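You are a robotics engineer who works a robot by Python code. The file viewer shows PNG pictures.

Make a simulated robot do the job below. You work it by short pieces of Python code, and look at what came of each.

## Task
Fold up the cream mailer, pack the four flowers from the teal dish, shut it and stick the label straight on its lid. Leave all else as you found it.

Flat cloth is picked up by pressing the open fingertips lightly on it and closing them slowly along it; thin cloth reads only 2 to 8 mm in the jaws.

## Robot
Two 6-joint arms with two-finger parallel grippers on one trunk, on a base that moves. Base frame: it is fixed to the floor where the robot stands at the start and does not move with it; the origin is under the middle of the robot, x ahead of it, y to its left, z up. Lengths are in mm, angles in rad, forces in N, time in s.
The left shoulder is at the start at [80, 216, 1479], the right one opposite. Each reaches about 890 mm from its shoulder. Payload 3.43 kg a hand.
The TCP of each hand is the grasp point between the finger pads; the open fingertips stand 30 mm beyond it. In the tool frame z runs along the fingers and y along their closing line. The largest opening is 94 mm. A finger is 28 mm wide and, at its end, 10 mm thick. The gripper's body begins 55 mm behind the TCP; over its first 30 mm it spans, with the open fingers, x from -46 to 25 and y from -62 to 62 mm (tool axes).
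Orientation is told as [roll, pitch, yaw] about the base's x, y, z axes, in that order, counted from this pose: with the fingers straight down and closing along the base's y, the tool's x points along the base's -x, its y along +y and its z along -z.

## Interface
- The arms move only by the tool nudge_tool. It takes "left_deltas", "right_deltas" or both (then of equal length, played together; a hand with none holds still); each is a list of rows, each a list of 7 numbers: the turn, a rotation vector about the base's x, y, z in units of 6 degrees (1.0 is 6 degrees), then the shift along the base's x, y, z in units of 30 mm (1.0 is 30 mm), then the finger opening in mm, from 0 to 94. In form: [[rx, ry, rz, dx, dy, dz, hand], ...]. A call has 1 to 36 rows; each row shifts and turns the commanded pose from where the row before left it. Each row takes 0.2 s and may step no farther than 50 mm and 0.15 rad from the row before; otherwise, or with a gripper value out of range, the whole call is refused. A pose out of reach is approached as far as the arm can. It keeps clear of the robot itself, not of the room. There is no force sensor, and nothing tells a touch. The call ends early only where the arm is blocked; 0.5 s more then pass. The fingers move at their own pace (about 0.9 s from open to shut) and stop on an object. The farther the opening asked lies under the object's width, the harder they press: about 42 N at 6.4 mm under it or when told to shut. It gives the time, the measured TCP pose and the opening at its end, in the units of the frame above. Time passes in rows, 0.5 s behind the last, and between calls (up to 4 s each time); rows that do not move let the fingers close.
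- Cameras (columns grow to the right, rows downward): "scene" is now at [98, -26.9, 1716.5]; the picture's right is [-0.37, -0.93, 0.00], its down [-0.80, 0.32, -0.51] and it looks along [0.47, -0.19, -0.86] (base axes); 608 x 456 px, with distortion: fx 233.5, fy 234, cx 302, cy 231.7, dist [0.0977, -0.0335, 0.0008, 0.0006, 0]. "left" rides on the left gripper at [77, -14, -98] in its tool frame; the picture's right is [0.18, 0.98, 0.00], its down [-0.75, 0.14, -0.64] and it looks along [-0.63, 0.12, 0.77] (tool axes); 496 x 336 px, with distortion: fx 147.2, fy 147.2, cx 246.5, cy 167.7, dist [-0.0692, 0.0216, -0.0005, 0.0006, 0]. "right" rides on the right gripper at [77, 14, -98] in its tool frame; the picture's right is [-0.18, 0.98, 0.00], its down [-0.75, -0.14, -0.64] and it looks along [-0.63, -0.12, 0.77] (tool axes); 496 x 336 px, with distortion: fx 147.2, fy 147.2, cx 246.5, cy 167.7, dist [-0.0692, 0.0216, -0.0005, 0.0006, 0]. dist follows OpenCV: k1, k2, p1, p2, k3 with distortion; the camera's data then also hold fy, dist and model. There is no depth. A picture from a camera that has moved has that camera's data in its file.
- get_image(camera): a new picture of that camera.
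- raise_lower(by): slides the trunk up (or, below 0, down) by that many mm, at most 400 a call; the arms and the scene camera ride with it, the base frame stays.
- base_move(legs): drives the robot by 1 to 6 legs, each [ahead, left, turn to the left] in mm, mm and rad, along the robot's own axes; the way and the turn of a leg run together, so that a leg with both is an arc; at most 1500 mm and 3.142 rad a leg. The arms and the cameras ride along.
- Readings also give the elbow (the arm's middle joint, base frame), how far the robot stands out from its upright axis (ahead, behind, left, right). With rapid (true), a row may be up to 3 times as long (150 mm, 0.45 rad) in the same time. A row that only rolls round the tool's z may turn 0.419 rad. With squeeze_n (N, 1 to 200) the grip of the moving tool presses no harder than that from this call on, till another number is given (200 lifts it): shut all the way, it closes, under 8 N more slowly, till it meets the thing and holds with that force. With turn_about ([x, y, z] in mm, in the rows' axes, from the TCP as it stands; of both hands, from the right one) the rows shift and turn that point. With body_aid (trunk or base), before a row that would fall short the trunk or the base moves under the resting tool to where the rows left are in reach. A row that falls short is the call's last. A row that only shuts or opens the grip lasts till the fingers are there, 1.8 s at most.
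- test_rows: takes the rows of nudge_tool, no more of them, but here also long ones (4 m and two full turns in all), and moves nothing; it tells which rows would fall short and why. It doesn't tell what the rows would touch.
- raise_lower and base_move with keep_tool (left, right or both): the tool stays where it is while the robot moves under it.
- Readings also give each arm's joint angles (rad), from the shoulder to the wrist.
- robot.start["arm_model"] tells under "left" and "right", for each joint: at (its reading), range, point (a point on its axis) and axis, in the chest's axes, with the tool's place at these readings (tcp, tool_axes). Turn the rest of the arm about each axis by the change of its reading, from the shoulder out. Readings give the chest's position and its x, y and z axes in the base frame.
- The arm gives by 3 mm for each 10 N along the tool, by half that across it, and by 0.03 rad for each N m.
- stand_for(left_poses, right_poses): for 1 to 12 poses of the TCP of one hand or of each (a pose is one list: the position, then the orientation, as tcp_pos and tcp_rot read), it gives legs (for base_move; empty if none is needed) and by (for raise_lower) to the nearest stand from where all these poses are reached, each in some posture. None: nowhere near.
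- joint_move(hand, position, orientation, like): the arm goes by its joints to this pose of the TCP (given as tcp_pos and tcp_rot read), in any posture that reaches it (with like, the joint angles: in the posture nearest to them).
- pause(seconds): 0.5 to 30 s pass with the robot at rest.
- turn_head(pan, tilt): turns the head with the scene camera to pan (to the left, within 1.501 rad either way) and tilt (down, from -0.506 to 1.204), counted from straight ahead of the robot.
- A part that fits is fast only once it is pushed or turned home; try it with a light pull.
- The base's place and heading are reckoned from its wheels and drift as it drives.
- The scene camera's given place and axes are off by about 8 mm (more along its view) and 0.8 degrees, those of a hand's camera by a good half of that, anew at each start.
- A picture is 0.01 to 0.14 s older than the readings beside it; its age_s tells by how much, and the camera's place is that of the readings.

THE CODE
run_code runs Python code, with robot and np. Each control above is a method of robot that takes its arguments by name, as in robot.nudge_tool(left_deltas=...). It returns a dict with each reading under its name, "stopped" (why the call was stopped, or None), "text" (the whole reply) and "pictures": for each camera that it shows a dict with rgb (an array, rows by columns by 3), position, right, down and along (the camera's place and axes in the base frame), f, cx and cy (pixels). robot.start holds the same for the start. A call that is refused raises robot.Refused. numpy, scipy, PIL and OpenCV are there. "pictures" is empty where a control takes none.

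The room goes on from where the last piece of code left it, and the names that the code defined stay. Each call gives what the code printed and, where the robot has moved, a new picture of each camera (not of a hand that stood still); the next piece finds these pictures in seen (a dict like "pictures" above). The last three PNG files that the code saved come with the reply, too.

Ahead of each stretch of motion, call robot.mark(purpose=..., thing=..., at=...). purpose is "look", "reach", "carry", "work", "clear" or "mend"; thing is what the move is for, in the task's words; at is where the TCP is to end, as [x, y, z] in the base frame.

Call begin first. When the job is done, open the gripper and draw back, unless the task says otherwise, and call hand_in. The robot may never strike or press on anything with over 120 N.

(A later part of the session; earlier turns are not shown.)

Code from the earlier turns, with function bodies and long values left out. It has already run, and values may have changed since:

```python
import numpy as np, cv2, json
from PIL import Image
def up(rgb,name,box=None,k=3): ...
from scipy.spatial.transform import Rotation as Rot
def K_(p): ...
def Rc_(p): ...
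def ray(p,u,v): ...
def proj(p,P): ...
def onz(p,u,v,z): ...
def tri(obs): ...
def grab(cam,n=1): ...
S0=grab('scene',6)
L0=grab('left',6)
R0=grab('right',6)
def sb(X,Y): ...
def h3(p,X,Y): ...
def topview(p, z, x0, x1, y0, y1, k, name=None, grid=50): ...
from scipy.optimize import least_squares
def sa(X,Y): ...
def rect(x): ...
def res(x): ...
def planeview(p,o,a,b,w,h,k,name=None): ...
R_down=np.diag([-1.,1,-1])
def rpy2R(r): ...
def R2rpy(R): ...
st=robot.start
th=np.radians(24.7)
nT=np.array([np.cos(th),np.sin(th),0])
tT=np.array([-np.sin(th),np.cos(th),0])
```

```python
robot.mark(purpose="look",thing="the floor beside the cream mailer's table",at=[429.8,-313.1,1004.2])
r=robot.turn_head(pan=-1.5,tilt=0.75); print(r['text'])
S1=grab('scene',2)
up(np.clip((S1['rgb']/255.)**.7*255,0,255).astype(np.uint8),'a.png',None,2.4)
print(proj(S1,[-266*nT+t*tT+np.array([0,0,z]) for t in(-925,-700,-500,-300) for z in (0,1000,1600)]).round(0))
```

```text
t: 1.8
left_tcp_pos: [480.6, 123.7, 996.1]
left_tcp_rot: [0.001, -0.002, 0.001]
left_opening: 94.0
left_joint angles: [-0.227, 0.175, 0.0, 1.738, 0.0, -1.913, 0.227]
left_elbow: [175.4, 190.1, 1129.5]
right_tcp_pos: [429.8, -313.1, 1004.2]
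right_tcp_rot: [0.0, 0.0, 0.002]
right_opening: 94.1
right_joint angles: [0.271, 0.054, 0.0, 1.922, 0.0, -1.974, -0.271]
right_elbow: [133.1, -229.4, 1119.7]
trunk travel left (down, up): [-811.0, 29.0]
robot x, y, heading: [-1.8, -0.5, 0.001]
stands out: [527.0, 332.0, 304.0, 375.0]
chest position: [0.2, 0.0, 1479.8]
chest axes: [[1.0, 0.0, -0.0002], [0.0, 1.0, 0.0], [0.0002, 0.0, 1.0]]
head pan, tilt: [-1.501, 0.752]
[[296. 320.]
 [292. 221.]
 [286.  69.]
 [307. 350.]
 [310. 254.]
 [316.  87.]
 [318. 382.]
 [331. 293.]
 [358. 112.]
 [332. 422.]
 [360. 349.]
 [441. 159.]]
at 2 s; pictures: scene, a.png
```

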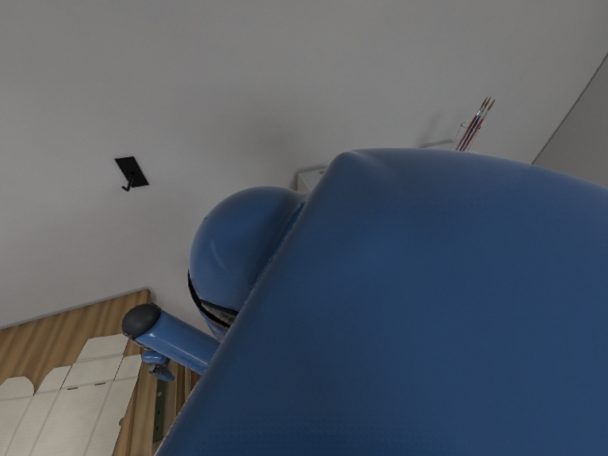

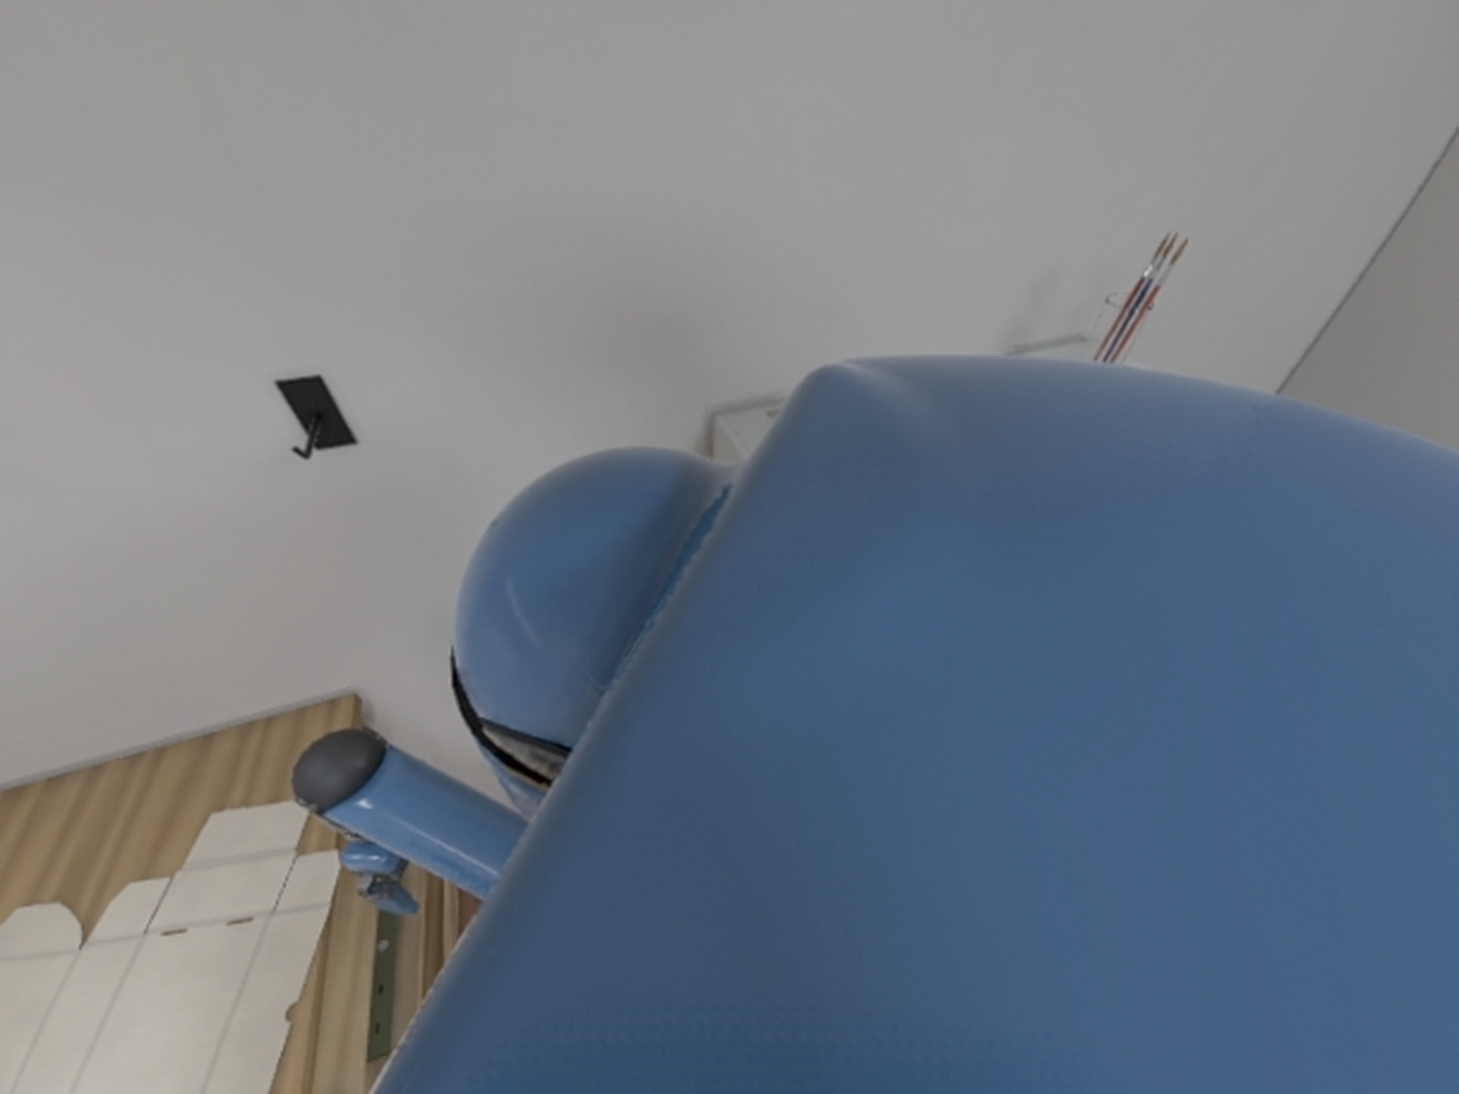

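```python
AM=robot.start['arm_model']; IDX=[0,1,3,4,5,6]
def rodr(a,t):
    Kx=np.array([[0,-a[2],a[1]],[a[2],0,-a[0]],[-a[1],a[0],0]]); return np.eye(3)+np.sin(t)*Kx+(1-np.cos(t))*Kx@Kx
ARM={}
for s_ in('left','right'):
    m=AM[s_]; ax=np.array(m['axis'],float); 
    for i in IDX: ax[i]/=np.linalg.norm(ax[i])
    Rt=np.array(m['tool_axes'],float).T; U,_,Vt=np.linalg.svd(Rt)
    ARM[s_]=dict(at=np.array(m['at']),pt=np.array(m['point'],float),ax=ax,rng=np.array(m['range']),tcp=np.array(m['tcp'],float),R=U@Vt)
def fk(side,q,full=False):
    a=ARM[side]; R=np.eye(3); t=np.zeros(3); pts=[];axs=[]
    for i in IDX:
        pts.append(R@a['pt'][i]+t); axs.append(R@a['ax'][i])
        Ri=rodr(a['ax'][i],q[i]-a['at'][i]); ti=a['pt'][i]-Ri@a['pt'][i]
        t=R@ti+t; R=R@Ri
    P=R@a['tcp']+t; Rt=R@a['R']
    return (P,Rt,np.array(pts),np.array(axs)) if full else (P,Rt)
def ik(side,P,R,q0,iters=80):
    q=np.array(q0,float); a=ARM[side]
    for it in range(iters):
        p,Rt,pts,axs=fk(side,q,True)
        e=np.r_[P-p,200*Rot.from_matrix(R@Rt.T).as_rotvec()]
        if np.linalg.norm(e)<.05: break
        J=np.vstack([np.cross(axs,p-pts).T,200*axs.T])
        dq=np.linalg.solve(J.T@J+np.eye(6)*25,J.T@e); dq*=min(1,.3/np.abs(dq).max())
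        q[IDX]=np.clip(q[IDX]+dq,a['rng'][IDX,0],a['rng'][IDX,1])
    return q,np.linalg.norm(e)
def Rz(a): return rodr(np.array([0,0,1.]),a)
def Ry(a): return rodr(np.array([0,1.,0]),a)
def Rx(a): return rodr(np.array([1.,0,0]),a)
D=np.radians
# tool orientation in the box frame: yaw about own axis, lean of the pointing direction forward (fw) and to the left (lf)
def TR(yaw=0,fw=0,lf=0): return Rx(D(lf))@Ry(D(-fw))@Rz(D(yaw))@R_down
def tipP(tip,R): return np.array(tip,float)-30*R[:,2]
B0=np.array([770,-165,803.]); RB=Rz(D(11.5))
tests=[('right','FWedge',(-115,-60,0),TR(90)),('right','FWedge',(-115,-60,0),TR(-90)),('right','FWtop',(-40,-60,70),TR(90)),('right','side',(0,-245,0),TR(0)),('right','sidetop',(0,-130,160),TR(0)),('right','sidein',(0,-110,20),TR(0)),
 ('right','wing',(270,-145,0),TR(0,30)),('right','wing',(270,-145,0),TR(0,10)),('right','bear',(115,-150,0),TR(0)),('right','underlid',(200,-80,15),TR(0,30,60)),('right','lidup',(40,-80,140),TR(0,30,60)),('right','tuck',(60,0,290),TR(0,80)),
 ('left','hold',(20,50,0),TR(0)),('left','hold',(40,50,0),TR(0,30)),('left','hold',(0,60,0),TR(-90)),('left','side',(0,245,0),TR(0)),('left','sidetop',(0,130,160),TR(0)),('left','sidetop',(0,130,160),TR(0,20)),('left','bear',(110,170,30),TR(0,20)),('left','flower',(-260,560,10),TR(30)),('left','label',(-215,345,85),TR(90,90))]
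for hd,n0,t0_,zc in[(18,125,-360,1380),(18,125,-360,1300),(24.7,130,-400,1380),(18,125,-400,1420)]:
    o=nT*n0+tT*t0_; Rr=Rz(D(hd)); print('stand',hd,o.round(0),zc)
    for side,nm,tip,R in tests:
        P=Rr.T@(B0+RB@tipP(tip,R)-o)-[0,0,zc]; q,e=ik(side,P,Rr.T@RB@R,ARM[side]['at'])
        print('  ',side,nm,round(e,1),q[IDX].round(2))
for p,uv in((S0,(463,64)),(S1,(132,172))):
    d=ray(p,*uv); X=p['position']+d*(-930-p['position']@tT)/(d@tT); print('hook',X.round(0),X@nT)
```

```text
stand 18 [ 264. -275.    0.] 1380
   right FWedge 0.0 [-0.36 -0.06  1.81  0.   -1.75 -1.1 ]
   right FWedge 0.0 [-0.36 -0.06  1.81  0.   -1.75  2.04]
   right FWtop 0.0 [-0.27  0.16  1.78 -0.   -1.94 -1.19]
   right side 0.0 [ 0.19  0.16  1.55 -0.   -1.72 -0.08]
   right sidetop 54.9 [-0.08  0.3   1.9  -0.   -2.01  0.2 ]
   right sidein 0.0 [-0.13  0.2   1.57 -0.   -1.77  0.24]
   right wing 0.0 [-0.    0.82  0.37 -0.09 -0.67  0.18]
   right wing 50.9 [ 0.01  1.02  0.12 -0.02 -0.96  0.11]
   right bear 0.0 [-0.    0.54  1.   -0.   -1.53  0.12]
   right underlid 0.0 [ 0.2   0.61  0.47  1.35 -0.95 -0.59]
   right lidup 0.0 [ 0.24 -0.04  1.82  1.01 -1.26  0.12]
   right tuck 0.0 [-0.6  -0.03  2.1  -0.91 -0.96  0.79]
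   left hold 0.0 [-0.45  0.46  1.13  0.   -1.58  0.33]
   left hold 0.0 [-0.52  0.18  1.43 -0.22 -1.13  0.45]
   left hold 0.0 [-0.44  0.38  1.24  0.   -1.62 -1.24]
   left side 0.0 [-0.05  0.3   1.36 -0.   -1.66 -0.06]
   left sidetop 33.4 [-0.3   0.42  1.7   0.   -2.01  0.18]
   left sidetop 0.0 [-0.34  0.21  1.97 -0.08 -1.84  0.19]
   left bear 0.0 [-0.21  0.4   1.27 -0.03 -1.32  0.1 ]
   left flower 0.0 [ 0.92  0.12  1.64 -0.   -1.76 -0.51]
   left label 0.0 [ 1.36 -0.52  1.69  1.61 -1.48 -0.41]
stand 18 [ 264. -275.    0.] 1300
   right FWedge 0.0 [-0.36 -0.01  2.02  0.   -2.01 -1.1 ]
   right FWedge 0.0 [-0.36 -0.01  2.02  0.   -2.01  2.04]
   right FWtop 52.2 [-0.27  0.24  1.95 -0.   -2.01 -1.19]
   right side 0.0 [ 0.19  0.2   1.76 -0.   -1.96 -0.08]
   right sidetop 137.7 [-0.08  0.45  2.03 -0.   -2.01  0.2 ]
   right sidein 0.1 [-0.13  0.24  1.76 -0.   -2.01  0.24]
   right wing 0.0 [-0.    0.66  0.93 -0.07 -1.07  0.13]
   right wing 17.9 [ 0.01  1.12  0.12 -0.02 -1.07  0.11]
   right bear 0.0 [-0.    0.53  1.26 -0.   -1.79  0.12]
   right underlid 0.0 [ 0.2   0.43  1.04  1.11 -1.08 -0.14]
   right lidup 0.0 [ 0.24  0.    2.02  0.96 -1.4   0.33]
   right tuck 0.0 [-0.6   0.08  2.25 -0.79 -1.14  0.55]
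   left hold 0.0 [-0.45  0.46  1.37  0.   -1.83  0.33]
   left hold 0.0 [-0.52  0.19  1.67 -0.2  -1.38  0.4 ]
   left hold 0.0 [-0.44  0.4   1.47  0.   -1.87 -1.24]
   left side 0.0 [-0.05  0.33  1.58 -0.   -1.9  -0.06]
   left sidetop 103.5 [-0.3   0.54  1.82  0.   -2.01  0.18]
   left sidetop 20.1 [-0.34  0.34  2.08 -0.09 -2.01  0.17]
   left bear 0.0 [-0.21  0.42  1.48 -0.03 -1.56  0.09]
   left flower 0.0 [ 0.92  0.16  1.84 -0.   -2.   -0.51]
   left label 0.0 [ 1.36 -0.61  2.    1.59 -1.47 -0.18]
stand 24.7 [ 285. -309.    0.] 1380
   right FWedge 0.0 [-0.36 -0.11  1.87  0.   -1.76 -0.98]
   right FWedge 0.0 [-0.36 -0.11  1.87  0.   -1.76  2.16]
   right FWtop 0.0 [-0.25  0.1   1.86 -0.   -1.96 -1.09]
   right side 0.0 [ 0.25  0.06  1.68 -0.   -1.74 -0.02]
   right sidetop 66.4 [-0.04  0.23  2.01 -0.   -2.01  0.27]
   right sidein 0.0 [-0.09  0.12  1.67 -0.   -1.79  0.32]
   right wing 0.0 [ 0.06  0.58  0.81 -0.11 -0.88  0.22]
   right wing 22.3 [ 0.08  1.    0.12 -0.03 -0.94  0.16]
   right bear 0.0 [ 0.06  0.42  1.19 -0.   -1.61  0.17]
   right underlid 0.0 [ 0.27  0.39  0.85  1.25 -0.95 -0.39]
   right lidup 0.0 [ 0.3  -0.15  1.93  0.99 -1.21  0.15]
   right tuck 0.0 [-0.62 -0.06  2.12 -1.02 -1.06  0.87]
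   left hold 0.0 [-0.49  0.46  1.11  0.   -1.58  0.26]
   left hold 0.0 [-0.55  0.18  1.43 -0.18 -1.12  0.36]
   left hold 0.0 [-0.48  0.39  1.23  0.   -1.62 -1.32]
   left side 0.0 [-0.1   0.35  1.29 -0.   -1.64 -0.13]
   left sidetop 29.8 [-0.34  0.44  1.67  0.   -2.01  0.11]
   left sidetop 0.0 [-0.37  0.22  1.95 -0.05 -1.83  0.12]
   left bear 0.0 [-0.26  0.43  1.21 -0.01 -1.3   0.03]
   left flower 0.0 [ 0.82  0.22  1.51 -0.   -1.73 -0.53]
   left label 0.0 [ 1.19 -0.44  1.64  1.63 -1.43 -0.37]
stand 18 [ 281. -311.    0.] 1420
   right FWedge 0.0 [-0.47 -0.02  1.65  0.   -1.63 -0.99]
   right FWedge 0.0 [-0.47 -0.02  1.65  0.   -1.63  2.15]
   right FWtop 0.0 [-0.37  0.16  1.65  0.   -1.81 -1.09]
   right side 0.0 [ 0.1   0.14  1.46 -0.   -1.6   0.01]
   right sidetop 18.4 [-0.18  0.25  1.82 -0.   -2.01  0.29]
   right sidein 0.0 [-0.22  0.2   1.44 -0.   -1.64  0.33]
   right wing 23.9 [-0.07  0.86  0.18 -0.16 -0.52  0.3 ]
   right wing 66.9 [-0.05  0.97  0.12 -0.03 -0.91  0.18]
   right bear 0.0 [-0.08  0.56  0.82 -0.   -1.38  0.19]
   right underlid 14.5 [ 0.12  0.61  0.34  1.47 -0.84 -0.72]
   right lidup 0.0 [ 0.13 -0.08  1.73  1.01 -1.1   0.07]
   right tuck 0.0 [-0.71 -0.01  1.94 -1.07 -0.97  0.98]
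   left hold 0.0 [-0.38  0.41  1.08  0.   -1.49  0.26]
   left hold 0.0 [-0.44  0.13  1.37 -0.19 -1.01  0.39]
   left hold 0.0 [-0.37  0.33  1.19  0.   -1.52 -1.32]
   left side 0.0 [ 0.03  0.3   1.24 -0.   -1.54 -0.15]
   left sidetop 6.4 [-0.22  0.34  1.69  0.   -2.01  0.1 ]
   left sidetop 0.0 [-0.24  0.12  1.95 -0.04 -1.72  0.11]
   left bear 0.0 [-0.13  0.37  1.18 -0.01 -1.2   0.02]
   left flower 0.0 [ 0.99  0.2   1.4  -0.   -1.61 -0.58]
   left label 0.0 [ 1.44 -0.37  1.46  1.58 -1.55 -0.49]
hook [ 639. -730. 1357.] 275.83874378733776
hook [ 619. -739. 1354.] 253.76103630119033
at 2 s; pictures: none, as the robot has not moved
```

```python
hd=D(20); p1=nT*135+tT*-150; p2=nT*135+tT*-380
# leg 1 as an arc: body-frame way such that the arc ends at p1
A=np.array([[np.sin(hd),-(1-np.cos(hd))],[1-np.cos(hd),np.sin(hd)]])/hd
l1=np.linalg.solve(A,p1[:2]); l2=Rz(hd).T@(p2-p1)
print(p1,p2,l1,l2)
robot.mark(purpose="reach",thing="cream mailer",at=[690,-8,936])
r=robot.turn_head(pan=-0.1,tilt=1.1)
r=robot.base_move(legs=[[float(l1[0]),float(l1[1]),float(hd)],[float(l2[0]),float(l2[1]),0.0]]); print(r['text'])
if not r['stopped']:
    r=robot.raise_lower(by=-60); print(r['text'])
```

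```text
[185.32866504 -79.86417167   0.        ] [ 281.43809201 -288.8210525     0.        ] [ 169.50409354 -111.39754014] [  18.84585698 -229.22659897    0.        ]
t: 7.9
left_tcp_pos: [690.4, -9.8, 995.1]
left_tcp_rot: [0.002, 0.001, 0.351]
left_opening: 94.0
left_joint angles: [-0.227, 0.175, 0.0, 1.738, 0.0, -1.913, 0.227]
left_elbow: [380.0, -49.5, 1127.8]
right_tcp_pos: [791.8, -438.0, 1003.4]
right_tcp_rot: [0.001, -0.001, 0.351]
right_opening: 94.1
right_joint angles: [0.272, 0.054, 0.0, 1.92, 0.0, -1.974, -0.271]
right_elbow: [484.7, -462.3, 1121.6]
trunk travel left (down, up): [-811.0, 29.0]
robot x, y, heading: [279.8, -292.7, 0.351]
stands out: [527.0, 376.0, 348.0, 376.0]
chest position: [281.3, -291.7, 1478.9]
chest axes: [[0.9392, 0.3434, -0.0003], [-0.3434, 0.9392, 0.0013], [0.0007, -0.0011, 1.0]]
head pan, tilt: [-0.099, 1.101]
t: 9.2
left_tcp_pos: [689.4, -6.6, 935.8]
left_tcp_rot: [0.001, 0.001, 0.351]
left_opening: 94.0
left_joint angles: [-0.227, 0.175, 0.0, 1.74, 0.0, -1.915, 0.227]
left_elbow: [379.3, -50.0, 1071.9]
right_tcp_pos: [792.7, -436.4, 944.9]
right_tcp_rot: [-0.001, -0.001, 0.351]
right_opening: 94.1
right_joint angles: [0.272, 0.056, 0.0, 1.92, 0.0, -1.976, -0.272]
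right_elbow: [485.4, -465.0, 1058.8]
trunk travel left (down, up): [-751.0, 89.0]
robot x, y, heading: [279.6, -292.3, 0.351]
stands out: [527.0, 376.0, 347.0, 375.0]
chest position: [280.5, -289.0, 1417.5]
chest axes: [[0.9391, 0.3436, -0.0003], [-0.3436, 0.9391, 0.0002], [0.0003, -0.0001, 1.0]]
head pan, tilt: [-0.099, 1.101]
at 9 s; pictures: scene, right, left
```

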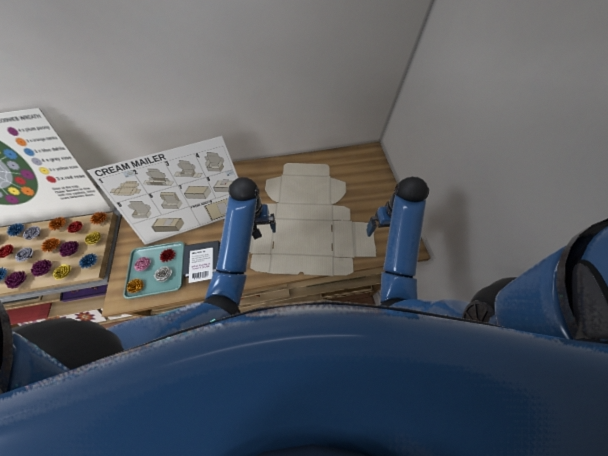

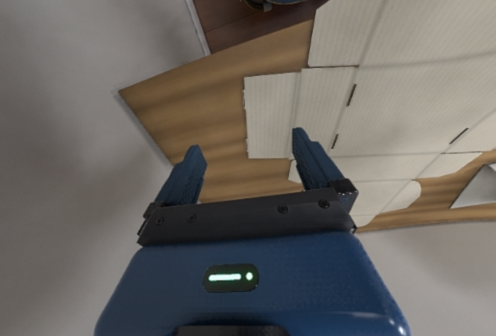

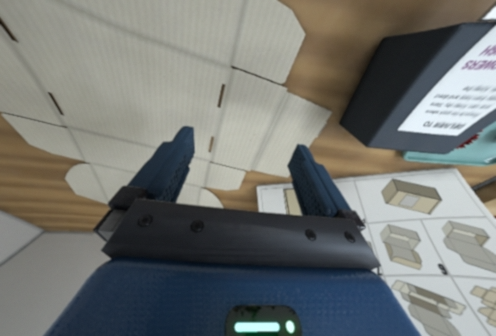

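```python
last=r
S2=grab('scene',4); L2=grab('left',4); R2=grab('right',4); st2=r
print(L2['position'],R2['position'],S2['position'])
def gridzoom(p,box,k,name,pts=None,gam=1.0,lines=None,step=10):
    rgb=p['rgb'] if gam==1 else np.clip((p['rgb']/255.)**gam*255,0,255).astype(np.uint8)
    im=Image.fromarray(rgb).crop(box); im=np.array(im.resize((int(im.width*k),int(im.height*k)),Image.BICUBIC))
    f=lambda uv:(int(round((uv[0]+.5-box[0])*k*4)),int(round((uv[1]+.5-box[1])*k*4)))
    if pts is not None:
        for uv in pts:
            if abs(uv[0])<2000: cv2.circle(im,f(uv),10,(255,0,0),1,cv2.LINE_AA,2)
    if lines is not None:
        for ln,col in lines:
            for a_,b_ in zip(ln[:-1],ln[1:]):
                if max(abs(a_).max(),abs(b_).max())<1500: cv2.line(im,f(a_),f(b_),col,1,cv2.LINE_AA,2)
    if name: Image.fromarray(im).save(name)
    return im
gridzoom(S2,(230,150,390,290),9,'a.png',gam=.8)
gridzoom(L2,(0,0,360,230),4,'b.png')
gridzoom(R2,(230,0,496,240),5,'c.png');
```

```text
[ 621.   -48.4 1034. ] [ 713.3 -448.2 1042.7] [ 374.4 -262.3 1651.8]
at 9 s; pictures: a.png, b.png, c.png
```

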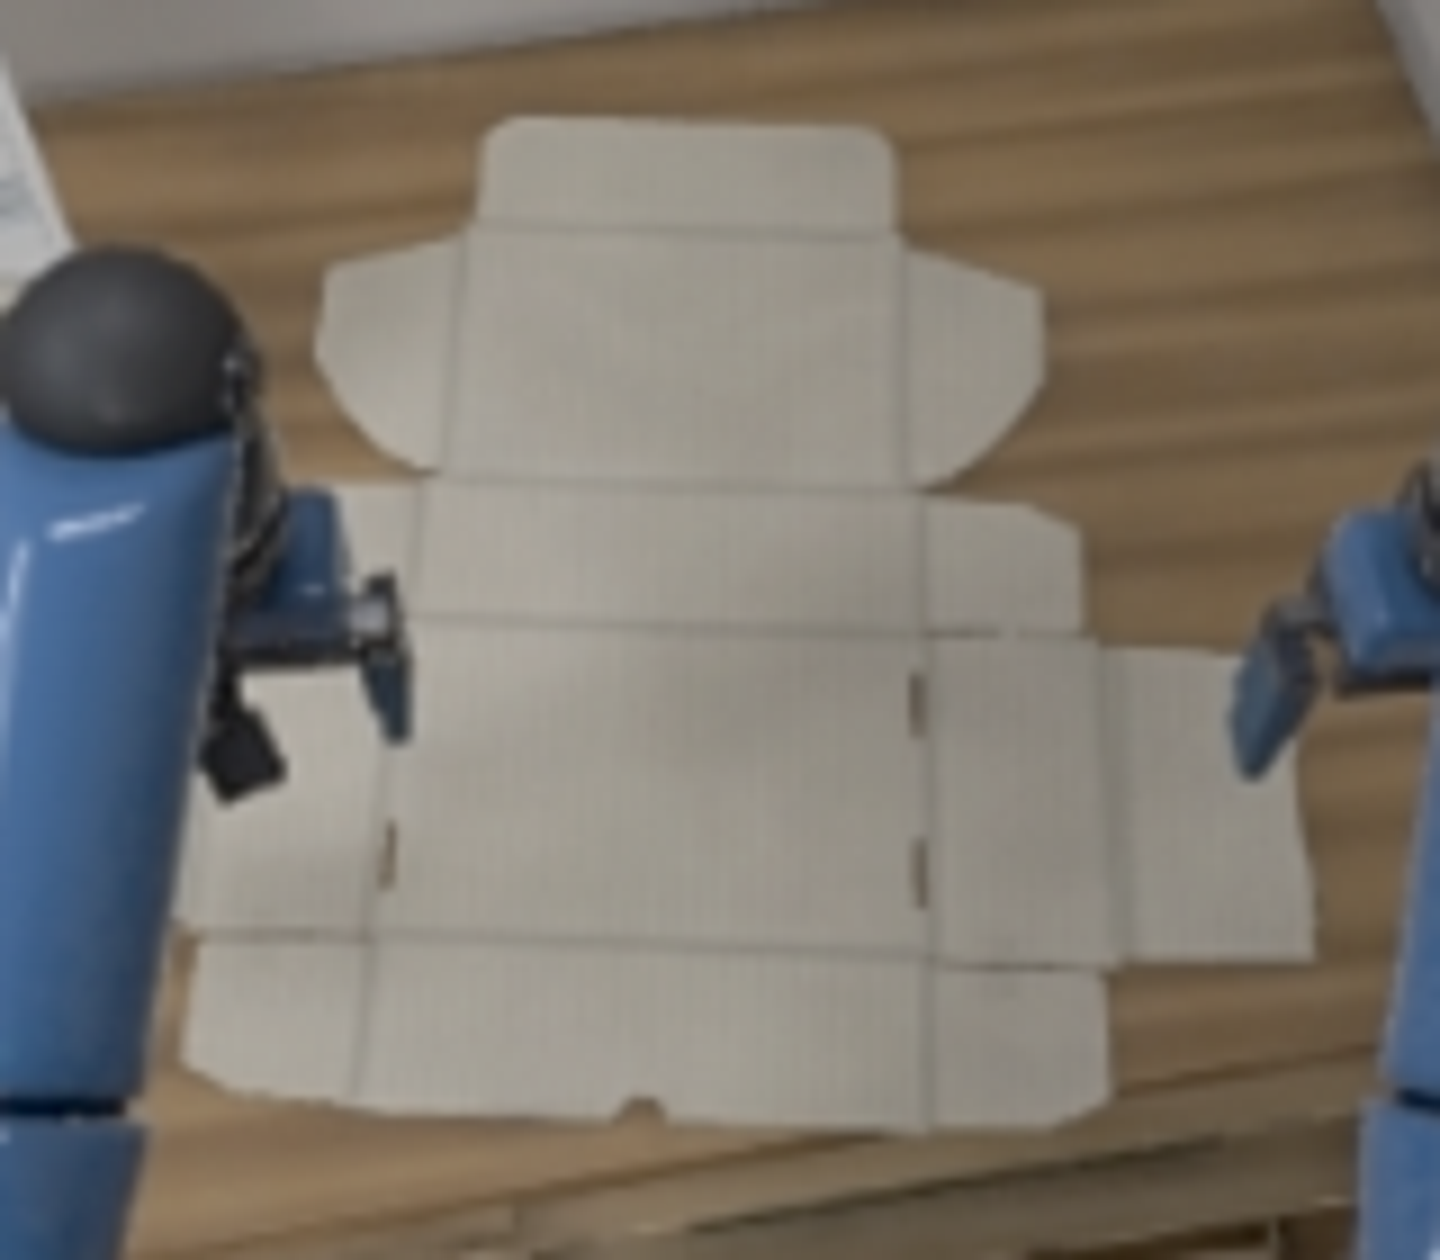

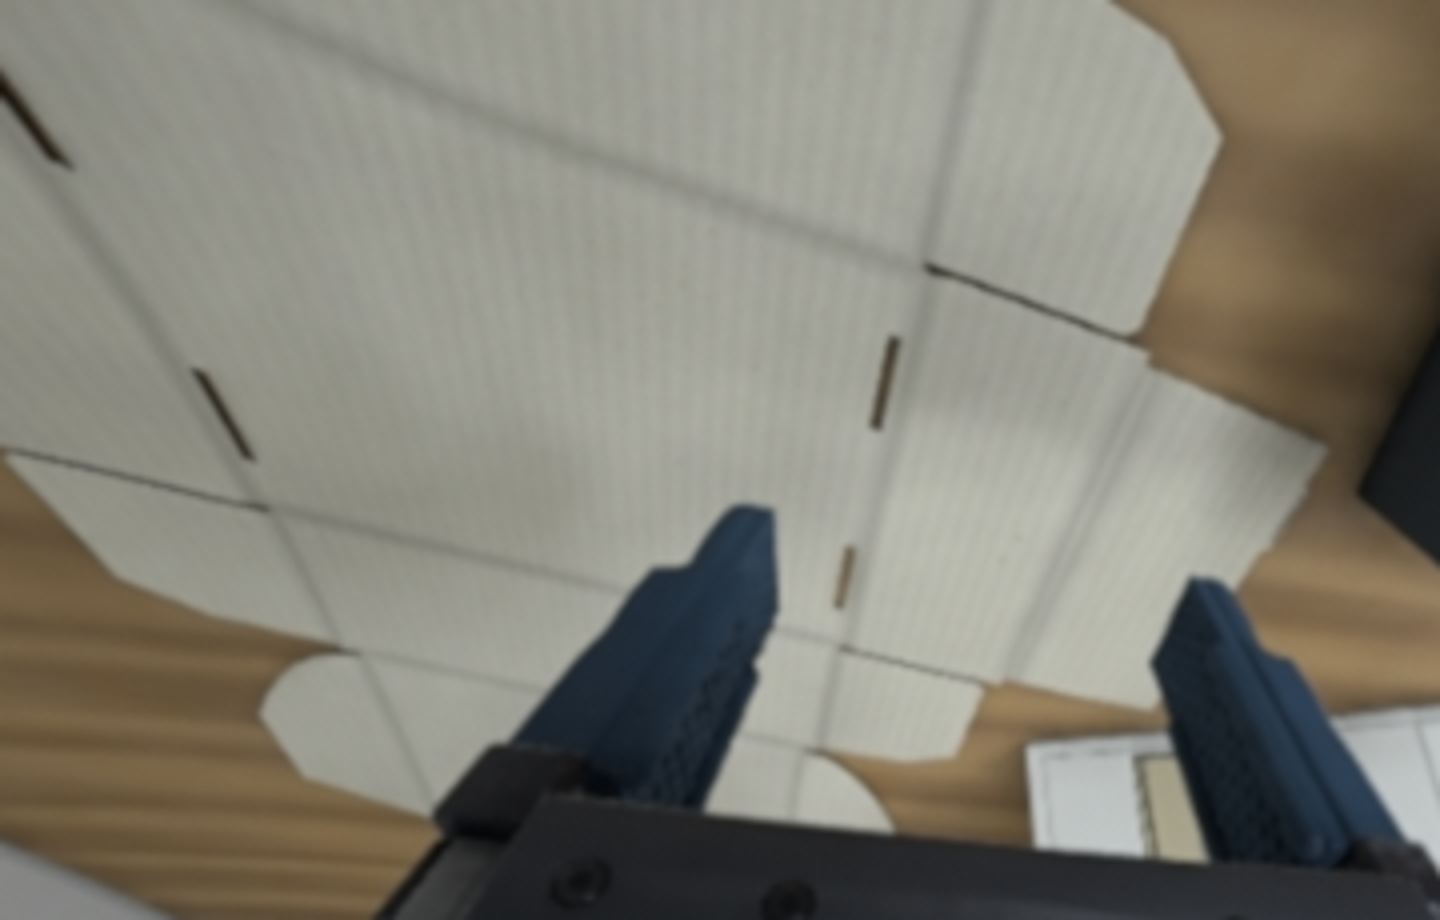

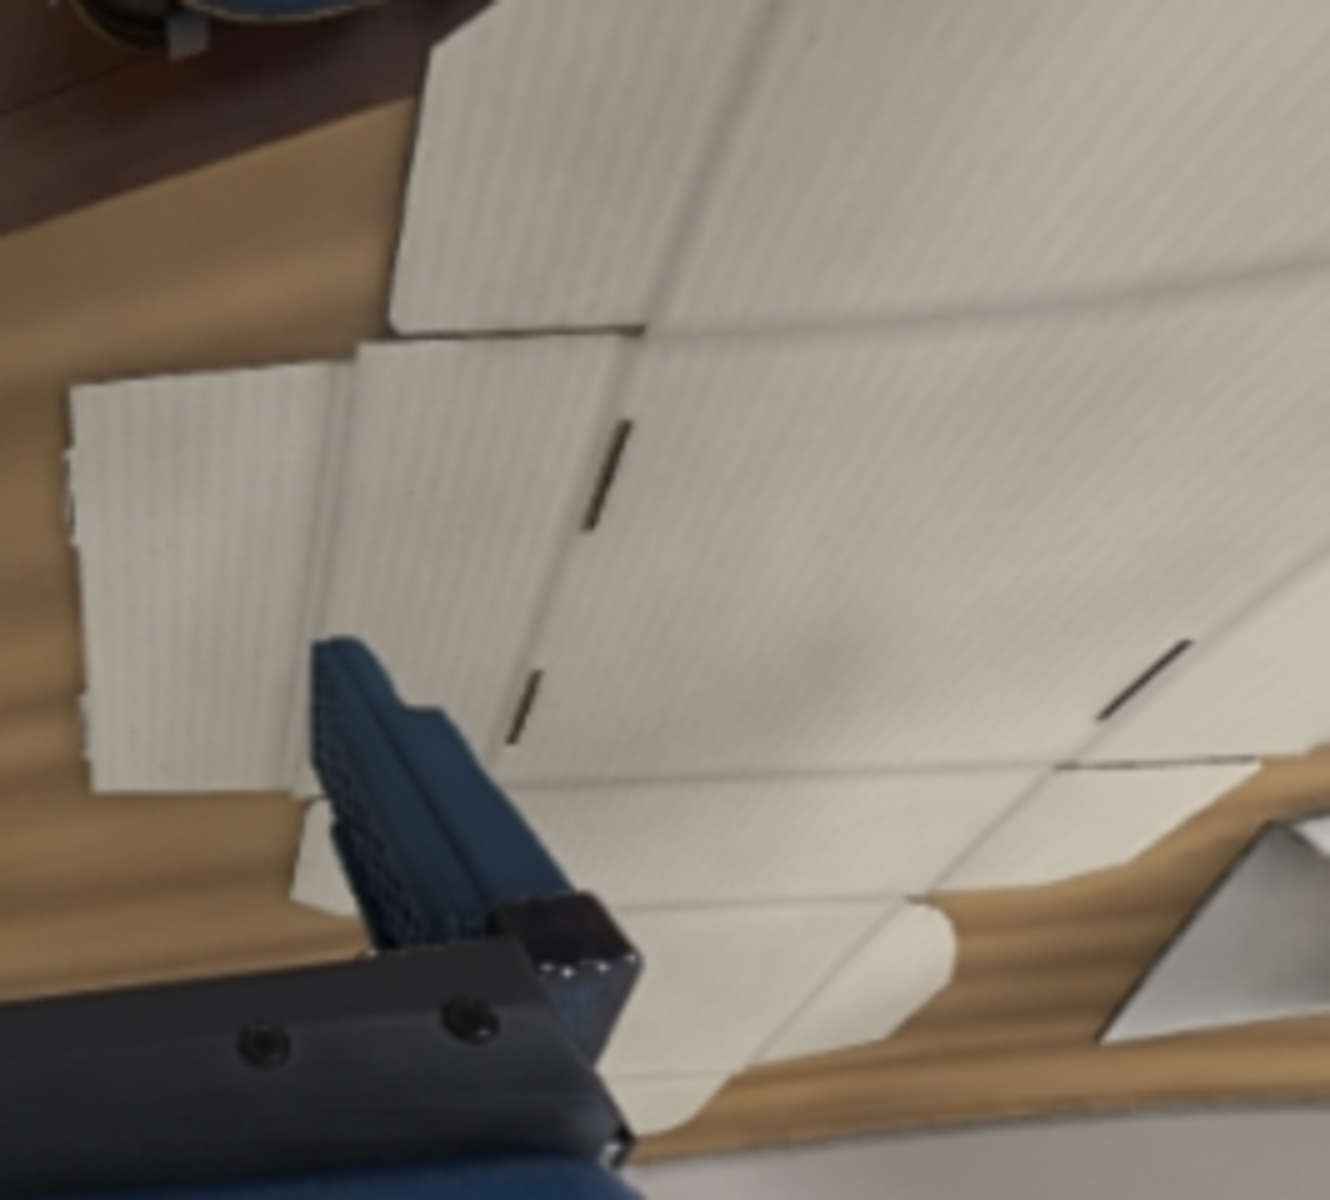

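```python
gridzoom(L2,(95,115,385,265),5,'a.png',gam=.6)
gridzoom(R2,(125,115,375,255),6,'b.png',gam=.6);
```

```text
at 9 s; pictures: a.png, b.png
```

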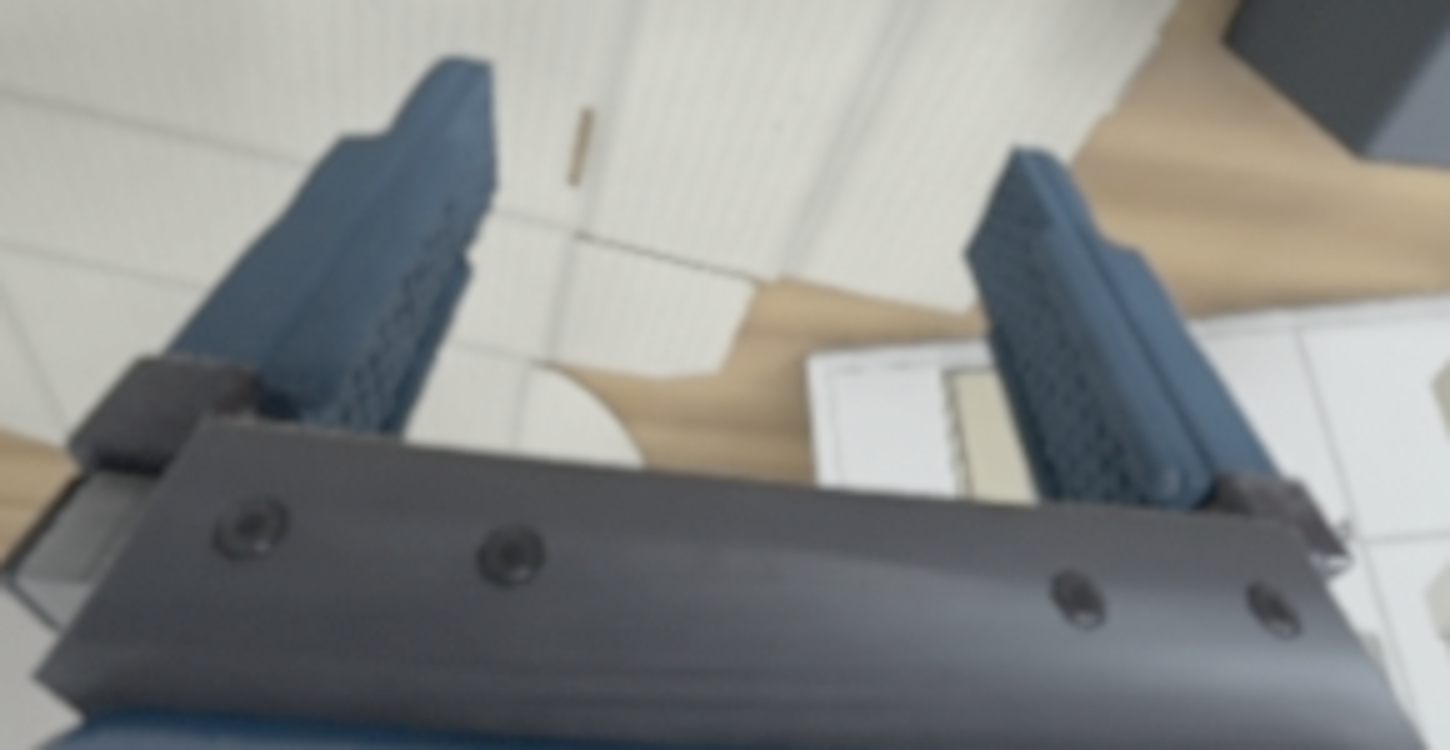

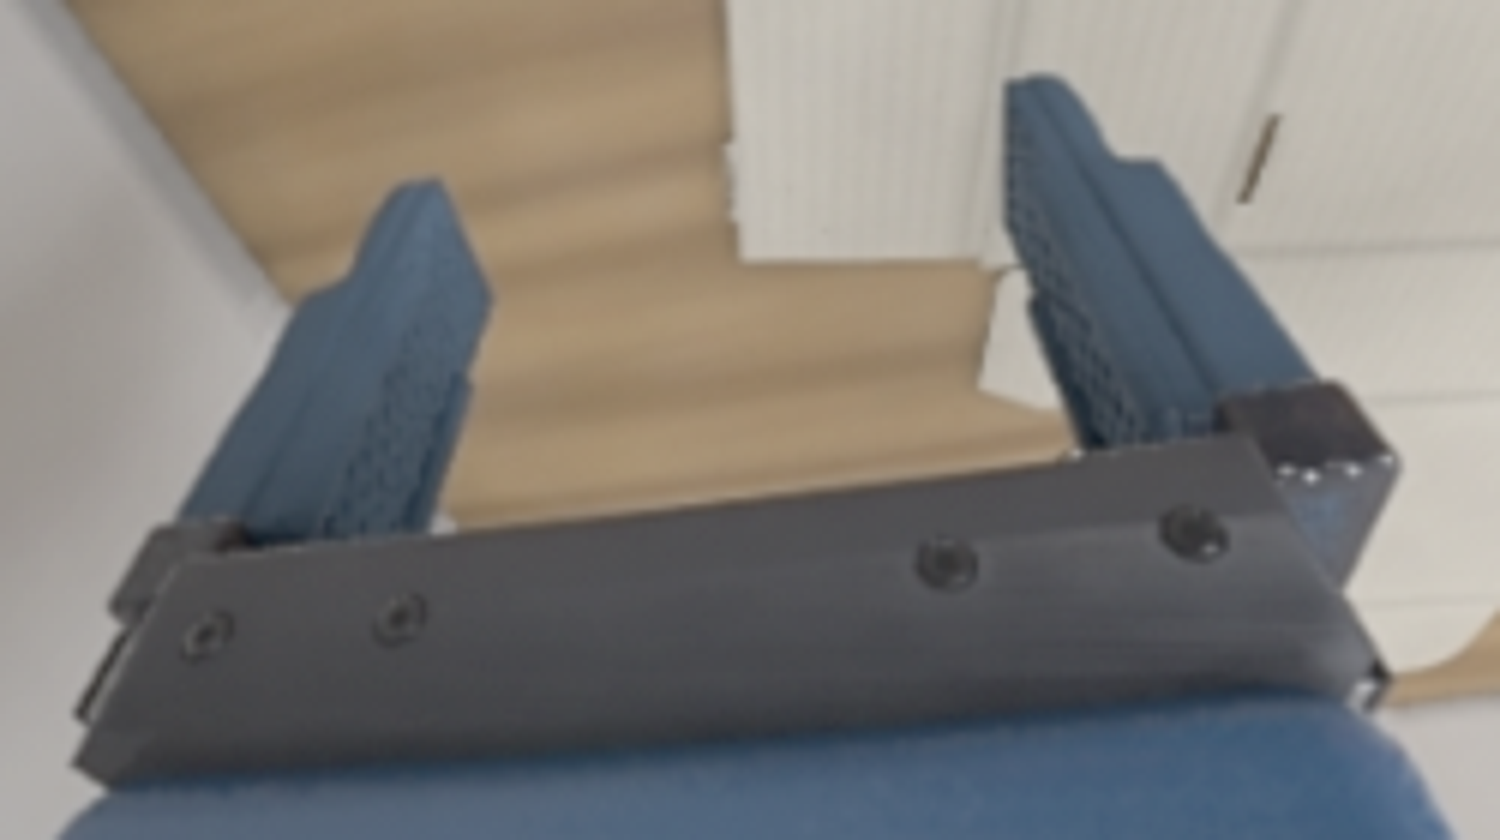

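```python
def px(X,Y,o,k): return np.array([o[0]+X/k-.5,o[1]+Y/k-.5])
NOM={'left':(np.array([77,-14,-98.]),None),'right':(np.array([77,14,-98.]),None)}
for side,p in(('left',L2),('right',R2)):
    P=np.array(st2[side+'_tcp_pos']); R=rpy2R(st2[side+'_tcp_rot'])
    print(side,(R.T@(p['position']-P)).round(2),(Rc_(p)@R).round(4).tolist())
Rn=np.array([[0.1838,0.9830,0],[-0.7540,0.1410,-0.6415],[-0.6306,0.1179,0.7671]]); U,_,Vt=np.linalg.svd(Rn); Rn=U@Vt
RN={'left':Rn,'right':Rn*np.array([[-1,1,-1],[1,-1,1],[1,-1,1]])}
def fixcam(p,e):
    q=dict(p); Rc=Rc_(p); q['position']=p['position']+Rc.T@e[:3]; R2_=Rot.from_rotvec(e[3:6]).as_matrix()@Rc
    q['right'],q['down'],q['along']=R2_; return q
def toolcam(side,p):
    q=dict(p); q['position']=NOM[side][0]; q['right'],q['down'],q['along']=RN[side]; return q
G={'left':dict(tn=[(492,63),(1016,149)],tf=[(498,188),(965,258)],so=[(341,138),(1138,252)],fs=[(472,263),(986,333)],s1=[(511,554),(1079,599)],s2=[(252,527),(1273,609)],pc=[(205,422),None],br=[(140,357),(1300,481)],pl=[(36,678),None]),
   'right':dict(tn=[(440,178),(1005,81)],tf=[(494,298),(1003,222)],so=[(303,296),(1160,161)],fs=[(472,373),(1027,300)],s1=[(400,619),(946,564)],s2=[(208,635),(1195,533)],pc=[(182,562),(1243,432)],br=[(155,526),(1340,380)],pl=[(72,767),(1393,678)])}
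GO={'left':((95,115),5),'right':((125,115),6)}
g0=dict(tn=[13,47,30],tf=[-13,47,30],so=[14,62,0],fs=[-14,50,0],s1=[25,22,-66],s2=[25,39,-66],pc=[25,45,-58],br=[14,62,-48],pl=[25,45,-80])
gk=list(g0)
# blank points: name -> (u,v,w); observation (name, sign u, sign v)
b0=dict(s1=[54,116,0],s2=[26,116,0],fc=[81,122,0],ic=[73,285,0],oc=[80,203,0],e1=[145,197,0],e2=[158,170,0],lr=[160,111,0],wf=[290,180,0],wn=[240,180,0],lf=[320,111,0],tt=[385,90,0],fw=[158,122,0])
bk=list(b0)
OB={'L':[('s1',-1,1,896,337),('s2',-1,1,876,430),('s2',1,1,851,547),('s1',1,1,839,608),('s2',-1,-1,66,166),('s2',1,-1,198,369),('s1',1,-1,250,461),('fc',-1,1,926,266),('fc',1,1,840,649),('fc',1,-1,270,509),('ic',-1,1,1326,447),('ic',1,1,1150,709),('oc',-1,1,1150,353),('oc',1,1,1001,685),('e1',-1,1,1222,137),('e2',-1,1,1168,40),('e1',1,1,957,758),('e1',1,-1,118,578),('lr',1,-1,358,654),('lr',1,1,808,750),('wf',1,-1,304,776),('wn',1,-1,259,713)],
 'R':[('s1',-1,-1,628,422),('s2',-1,-1,587,530),('s2',1,-1,537,672),('s1',1,-1,511,744),('s2',1,1,1191,641),('s1',1,1,1100,719),('fc',-1,-1,645,331),('fc',1,1,1056,768),('ic',-1,-1,71,386),('ic',1,-1,93,792),('oc',-1,-1,358,344),('oc',1,-1,294,798),('e1',-1,-1,433,46),('e1',1,-1,291,897),('e1',1,1,1130,861),('lr',1,1,905,902),('wf',1,1,885,1037),('wn',1,1,955,968),('lf',1,1,745,1072)],
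 'S':[('s1',-1,-1,921,908),('s2',-1,-1,920,840),('s2',1,-1,917,738),('s1',1,-1,916,672),('s1',-1,1,387,889),('s2',-1,1,392,822),('fc',-1,1,373,938),('fc',-1,-1,930,957),('fc',1,-1,924,631),('ic',-1,-1,1314,961),('oc',-1,-1,1120,968),('oc',1,-1,1099,641),('e1',-1,-1,1110,1096),('e1',-1,1,183,1060),('e1',1,-1,1078,531),('e2',1,-1,1025,505),('e2',-1,-1,1055,1127),('lr',1,1,441,476),('lr',1,-1,908,487),('wf',1,1,328,268),('wf',1,-1,1041,289),('wn',1,1,316,353),('wn',1,-1,1044,375),('lf',1,1,468,228),('lf',1,-1,899,238),('tt',1,1,515,117),('tt',1,-1,855,126),('fw',-1,1,355,1107),('fw',-1,-1,927,1131)]}
OO={'L':((0,0),4),'R':((230,0),5),'S':((230,150),9)}
# first-stand pictures (blank pose relative to them is free by a small base drift)
OB0={'L':[('fc',-1,-1,436,380),('ic',-1,-1,42,411),('ic',1,-1,378,612),('oc',-1,-1,245,395),('e1',-1,-1,85,265),('fw',-1,-1,262,218),('fw',-1,1,893,187),('ic',1,1,1412,590),('s1',-1,-1,487,423),('s2',-1,-1,541,473),('s2',1,-1,613,545),('s1',1,-1,655,587)],
 'R':[('fc',-1,1,745,342),('ic',-1,1,1155,238),('ic',1,1,1066,452),('e1',-1,1,947,182),('e2',-1,1,885,176),('fw',-1,1,757,208),('fw',-1,-1,205,381),('e1',-1,-1,70,456),('fc',-1,-1,246,483),('s1',-1,1,739,376),('s2',-1,1,732,422),('e1',1,1,863,564)],
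 'S':[('fc',-1,1,605,922),('fc',-1,-1,1048,683),('fc',1,-1,872,464),('fc',1,1,443,682),('ic',-1,-1,1297,523),('ic',1,-1,1138,343),('ic',1,1,137,853),('e1',-1,-1,1240,692),('e1',-1,1,525,1102),('e1',1,1,253,672),('e1',1,-1,930,341),('lr',1,1,383,574),('lf',1,1,258,375),('lf',1,-1,633,210),('wf',1,1,157,470),('wf',1,-1,768,190)]}
OO0={'L':((0,100),6),'R':((230,110),6),'S':((205,140),10)}
def unpack(x):
    e={'left':x[0:6],'right':x[6:12],'scene':x[12:18]}; pose=x[18:22]; dr=x[22:25]; nz=x[25:43].reshape(6,3)
    g=dict(zip(gk,x[43:43+3*len(gk)].reshape(-1,3))); b=dict(zip(bk,x[43+3*len(gk):].reshape(-1,3))); return e,pose,dr,nz,g,b
def resid(x,verb=False):
    e,pose,dr,nz,g,b=unpack(x); r=[]
    for side,p in(('left',L2),('right',R2)):
        c=fixcam(toolcam(side,p),e[side])
        for k_,v in G[side].items():
            for sg,xy in zip((-1,1),v):
                if xy: 
                    d=proj(c,g[k_]*[1,sg,1])[0]-px(*xy,*GO[side]); r+=list(d/.5)
                    if verb and abs(d).max()>.8: print(side,k_,sg,d.round(1))
    i=0
    for OBS,O_,cams,dd in((OB,OO,(L2,R2,S2),np.zeros(3)),(OB0,OO0,(L0,R0,S0),dr)):
        for key,cn,p in zip('LRS',('left','right','scene'),cams):
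            c=fixcam(p,e[cn]); c['position']=c['position']+nz[i]; i+=1
            Pp=np.array([b[o[0]]*[o[1],o[2],1] for o in OBS[key]]); Pw=Pp@Rz(pose[3]+dd[2]).T+pose[:3]+[dd[0],dd[1],0]
            d=proj(c,Pw)-np.array([px(o[3],o[4],*O_[key]) for o in OBS[key]]); r+=list(d.ravel()/.4)
            if verb:
                for o,d_ in zip(OBS[key],d):
                    if abs(d_).max()>.8: print(i,key,o,d_.round(1))
    for s_ in('left','right'): r+=list(e[s_][:3]/3)+list(e[s_][3:]/.006)
    r+=list(e['scene'][:3]/6)+list(e['scene'][3:]/.01)+list(nz.ravel()/1.)+[dr[0]/8,dr[1]/8,dr[2]/.01]
    r+=[(g['tn'][1]-47.3)/.5,(g['tf'][1]-47.3)/.5,(g['tn'][0]+g['tf'][0])/.2,(g['tn'][2]-g['tf'][2])/.2,(g['tn'][2]-29.5)/.7,(g['tn'][0]-13)/1.5,(g['s1'][0]-g['s2'][0])/.2,(g['s1'][2]-g['s2'][2])/.2,(g['s1'][0]-25)/2]
    for k_ in gk: r+=list((g[k_]-g0[k_])/20)
    for k_ in bk: r+=[b[k_][2]/(.05 if k_ in('s1','s2','fc') else 4)]
    return np.array(r)
x0=np.r_[np.zeros(18),770,-165,803,.2,np.zeros(21),np.ravel([g0[k] for k in gk]),np.ravel([b0[k] for k in bk])]
f=least_squares(resid,x0,x_scale='jac',loss='soft_l1'); resid(f.x,True)
e,pose,dr,nz,g,b=unpack(f.x); cov=np.linalg.inv(f.jac.T@f.jac); sd=np.sqrt(np.diag(cov))
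print('rms',np.sqrt(np.mean(f.fun**2)))
for k_ in e: print(k_,e[k_][:3].round(1),np.degrees(e[k_][3:]).round(2))
print('pose',pose[:3].round(1),np.degrees(pose[3]),sd[18:22].round(3),dr,nz.round(1))
for k_ in g: print(k_,g[k_].round(1))
for k_ in b: print(k_,b[k_].round(1))
```

```text
left [ 78.7  -15.63 -98.14] [[0.183, 0.9831, -0.0002], [-0.7543, 0.1402, -0.6414], [-0.6305, 0.1175, 0.7672]]
right [ 78.52  16.12 -97.89] [[-0.1854, 0.9827, -0.0008], [-0.7541, -0.1428, -0.641], [-0.63, -0.1182, 0.7675]]
left pc -1 [ 1.2 -0.2]
left pl -1 [-1.4  0. ]
right pl -1 [0.9 1. ]
right pl 1 [-0.8 -2.7]
2 R ('wn', 1, 1, 955, 968) [-0.3  2. ]
3 S ('wn', 1, 1, 316, 353) [-0.2  0.8]
3 S ('wn', 1, -1, 1044, 375) [-0.   0.9]
4 L ('oc', -1, -1, 245, 395) [-0.1 -0.9]
5 R ('ic', 1, 1, 1066, 452) [-0.8  0. ]
5 R ('e1', -1, -1, 70, 456) [ 0.2 -0.9]
rms 0.780321139832099
left [ 0.3 -3.2  9.7] [-0.06 -0.31 -0.48]
right [ 1.3 -0.9 -3.4] [-0.07  0.01  0.02]
scene [-1.3  4.6 -8.3] [0.7  0.71 0.35]
pose [ 752.9 -153.7  800.8] 12.507577997704562 [1.089 0.839 1.731 0.002] [1.07300443 2.3570132  0.00311884] [[ 0.1 -0.3  0.3]
 [ 0.2  0.3  0.2]
 [-0.4  0.  -0.2]
 [-0.   0.   0.4]
 [-0.1  0.1 -1.5]
 [ 0.1 -0.1  0.3]]
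tn [13.3 47.3 29.4]
tf [-13.3  47.3  29.4]
so [12.9 60.8  1.1]
fs [-11.5  45.2   5.5]
s1 [ 23.7  21.2 -62.8]
s2 [ 23.7  38.6 -62.7]
pc [ 23.1  45.9 -54.4]
br [ 14.5  61.2 -42.3]
pl [ 19.6  48.4 -71.7]
s1 [ 57.7 116.6   0. ]
s2 [ 25.3 116.6  -0. ]
fc [ 80.7 120.4  -0. ]
ic [ 7.26e+01  2.83e+02 -1.00e-01]
oc [ 79.8 201.3   0. ]
e1 [138.5 194.4   0. ]
e2 [151.4 170.3  -1. ]
lr [159.2 113.9  -1.2]
wf [ 2.777e+02  1.803e+02 -1.000e-01]
wn [221.8 180.2   0. ]
lf [305.9 110.5   1.6]
tt [3.807e+02 8.930e+01 3.000e-01]
fw [155.7 119.4  -1.1]
at 9 s; pictures: none, as the robot has not moved
```

```python
E={k:v.copy() for k,v in e.items()}
def look(cam,n=2): return fixcam(grab(cam,n),E[cam])
S2c,L2c,R2c=fixcam(S2,E['scene']),fixcam(L2,E['left']),fixcam(R2,E['right'])
L0c,R0c,S0c=fixcam(L0,E['left']),fixcam(R0,E['right']),fixcam(S0,E['scene'])
B0=pose[:3].copy(); YB=pose[3]; RB=Rz(YB)   # work frame: floor's centre on its top face, as it lay at first
def W(p): return np.array(p,float)@RB.T+B0
def Bx(P): return (np.array(P,float)-B0)@RB
def inB(p):
    q=dict(p); q['position']=Bx(p['position']); q['right'],q['down'],q['along']=Rc_(p)@RB; return q
topview(inB(S2c),0,-320,480,-520,700,1.2,'a.png')
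topview(inB(L2c),0,-180,200,-200,400,2.5,'b.png',20)
topview(inB(R2c),0,-180,200,-400,200,2.5,'c.png',20);
```

```text
at 9 s; pictures: a.png, b.png, c.png
```

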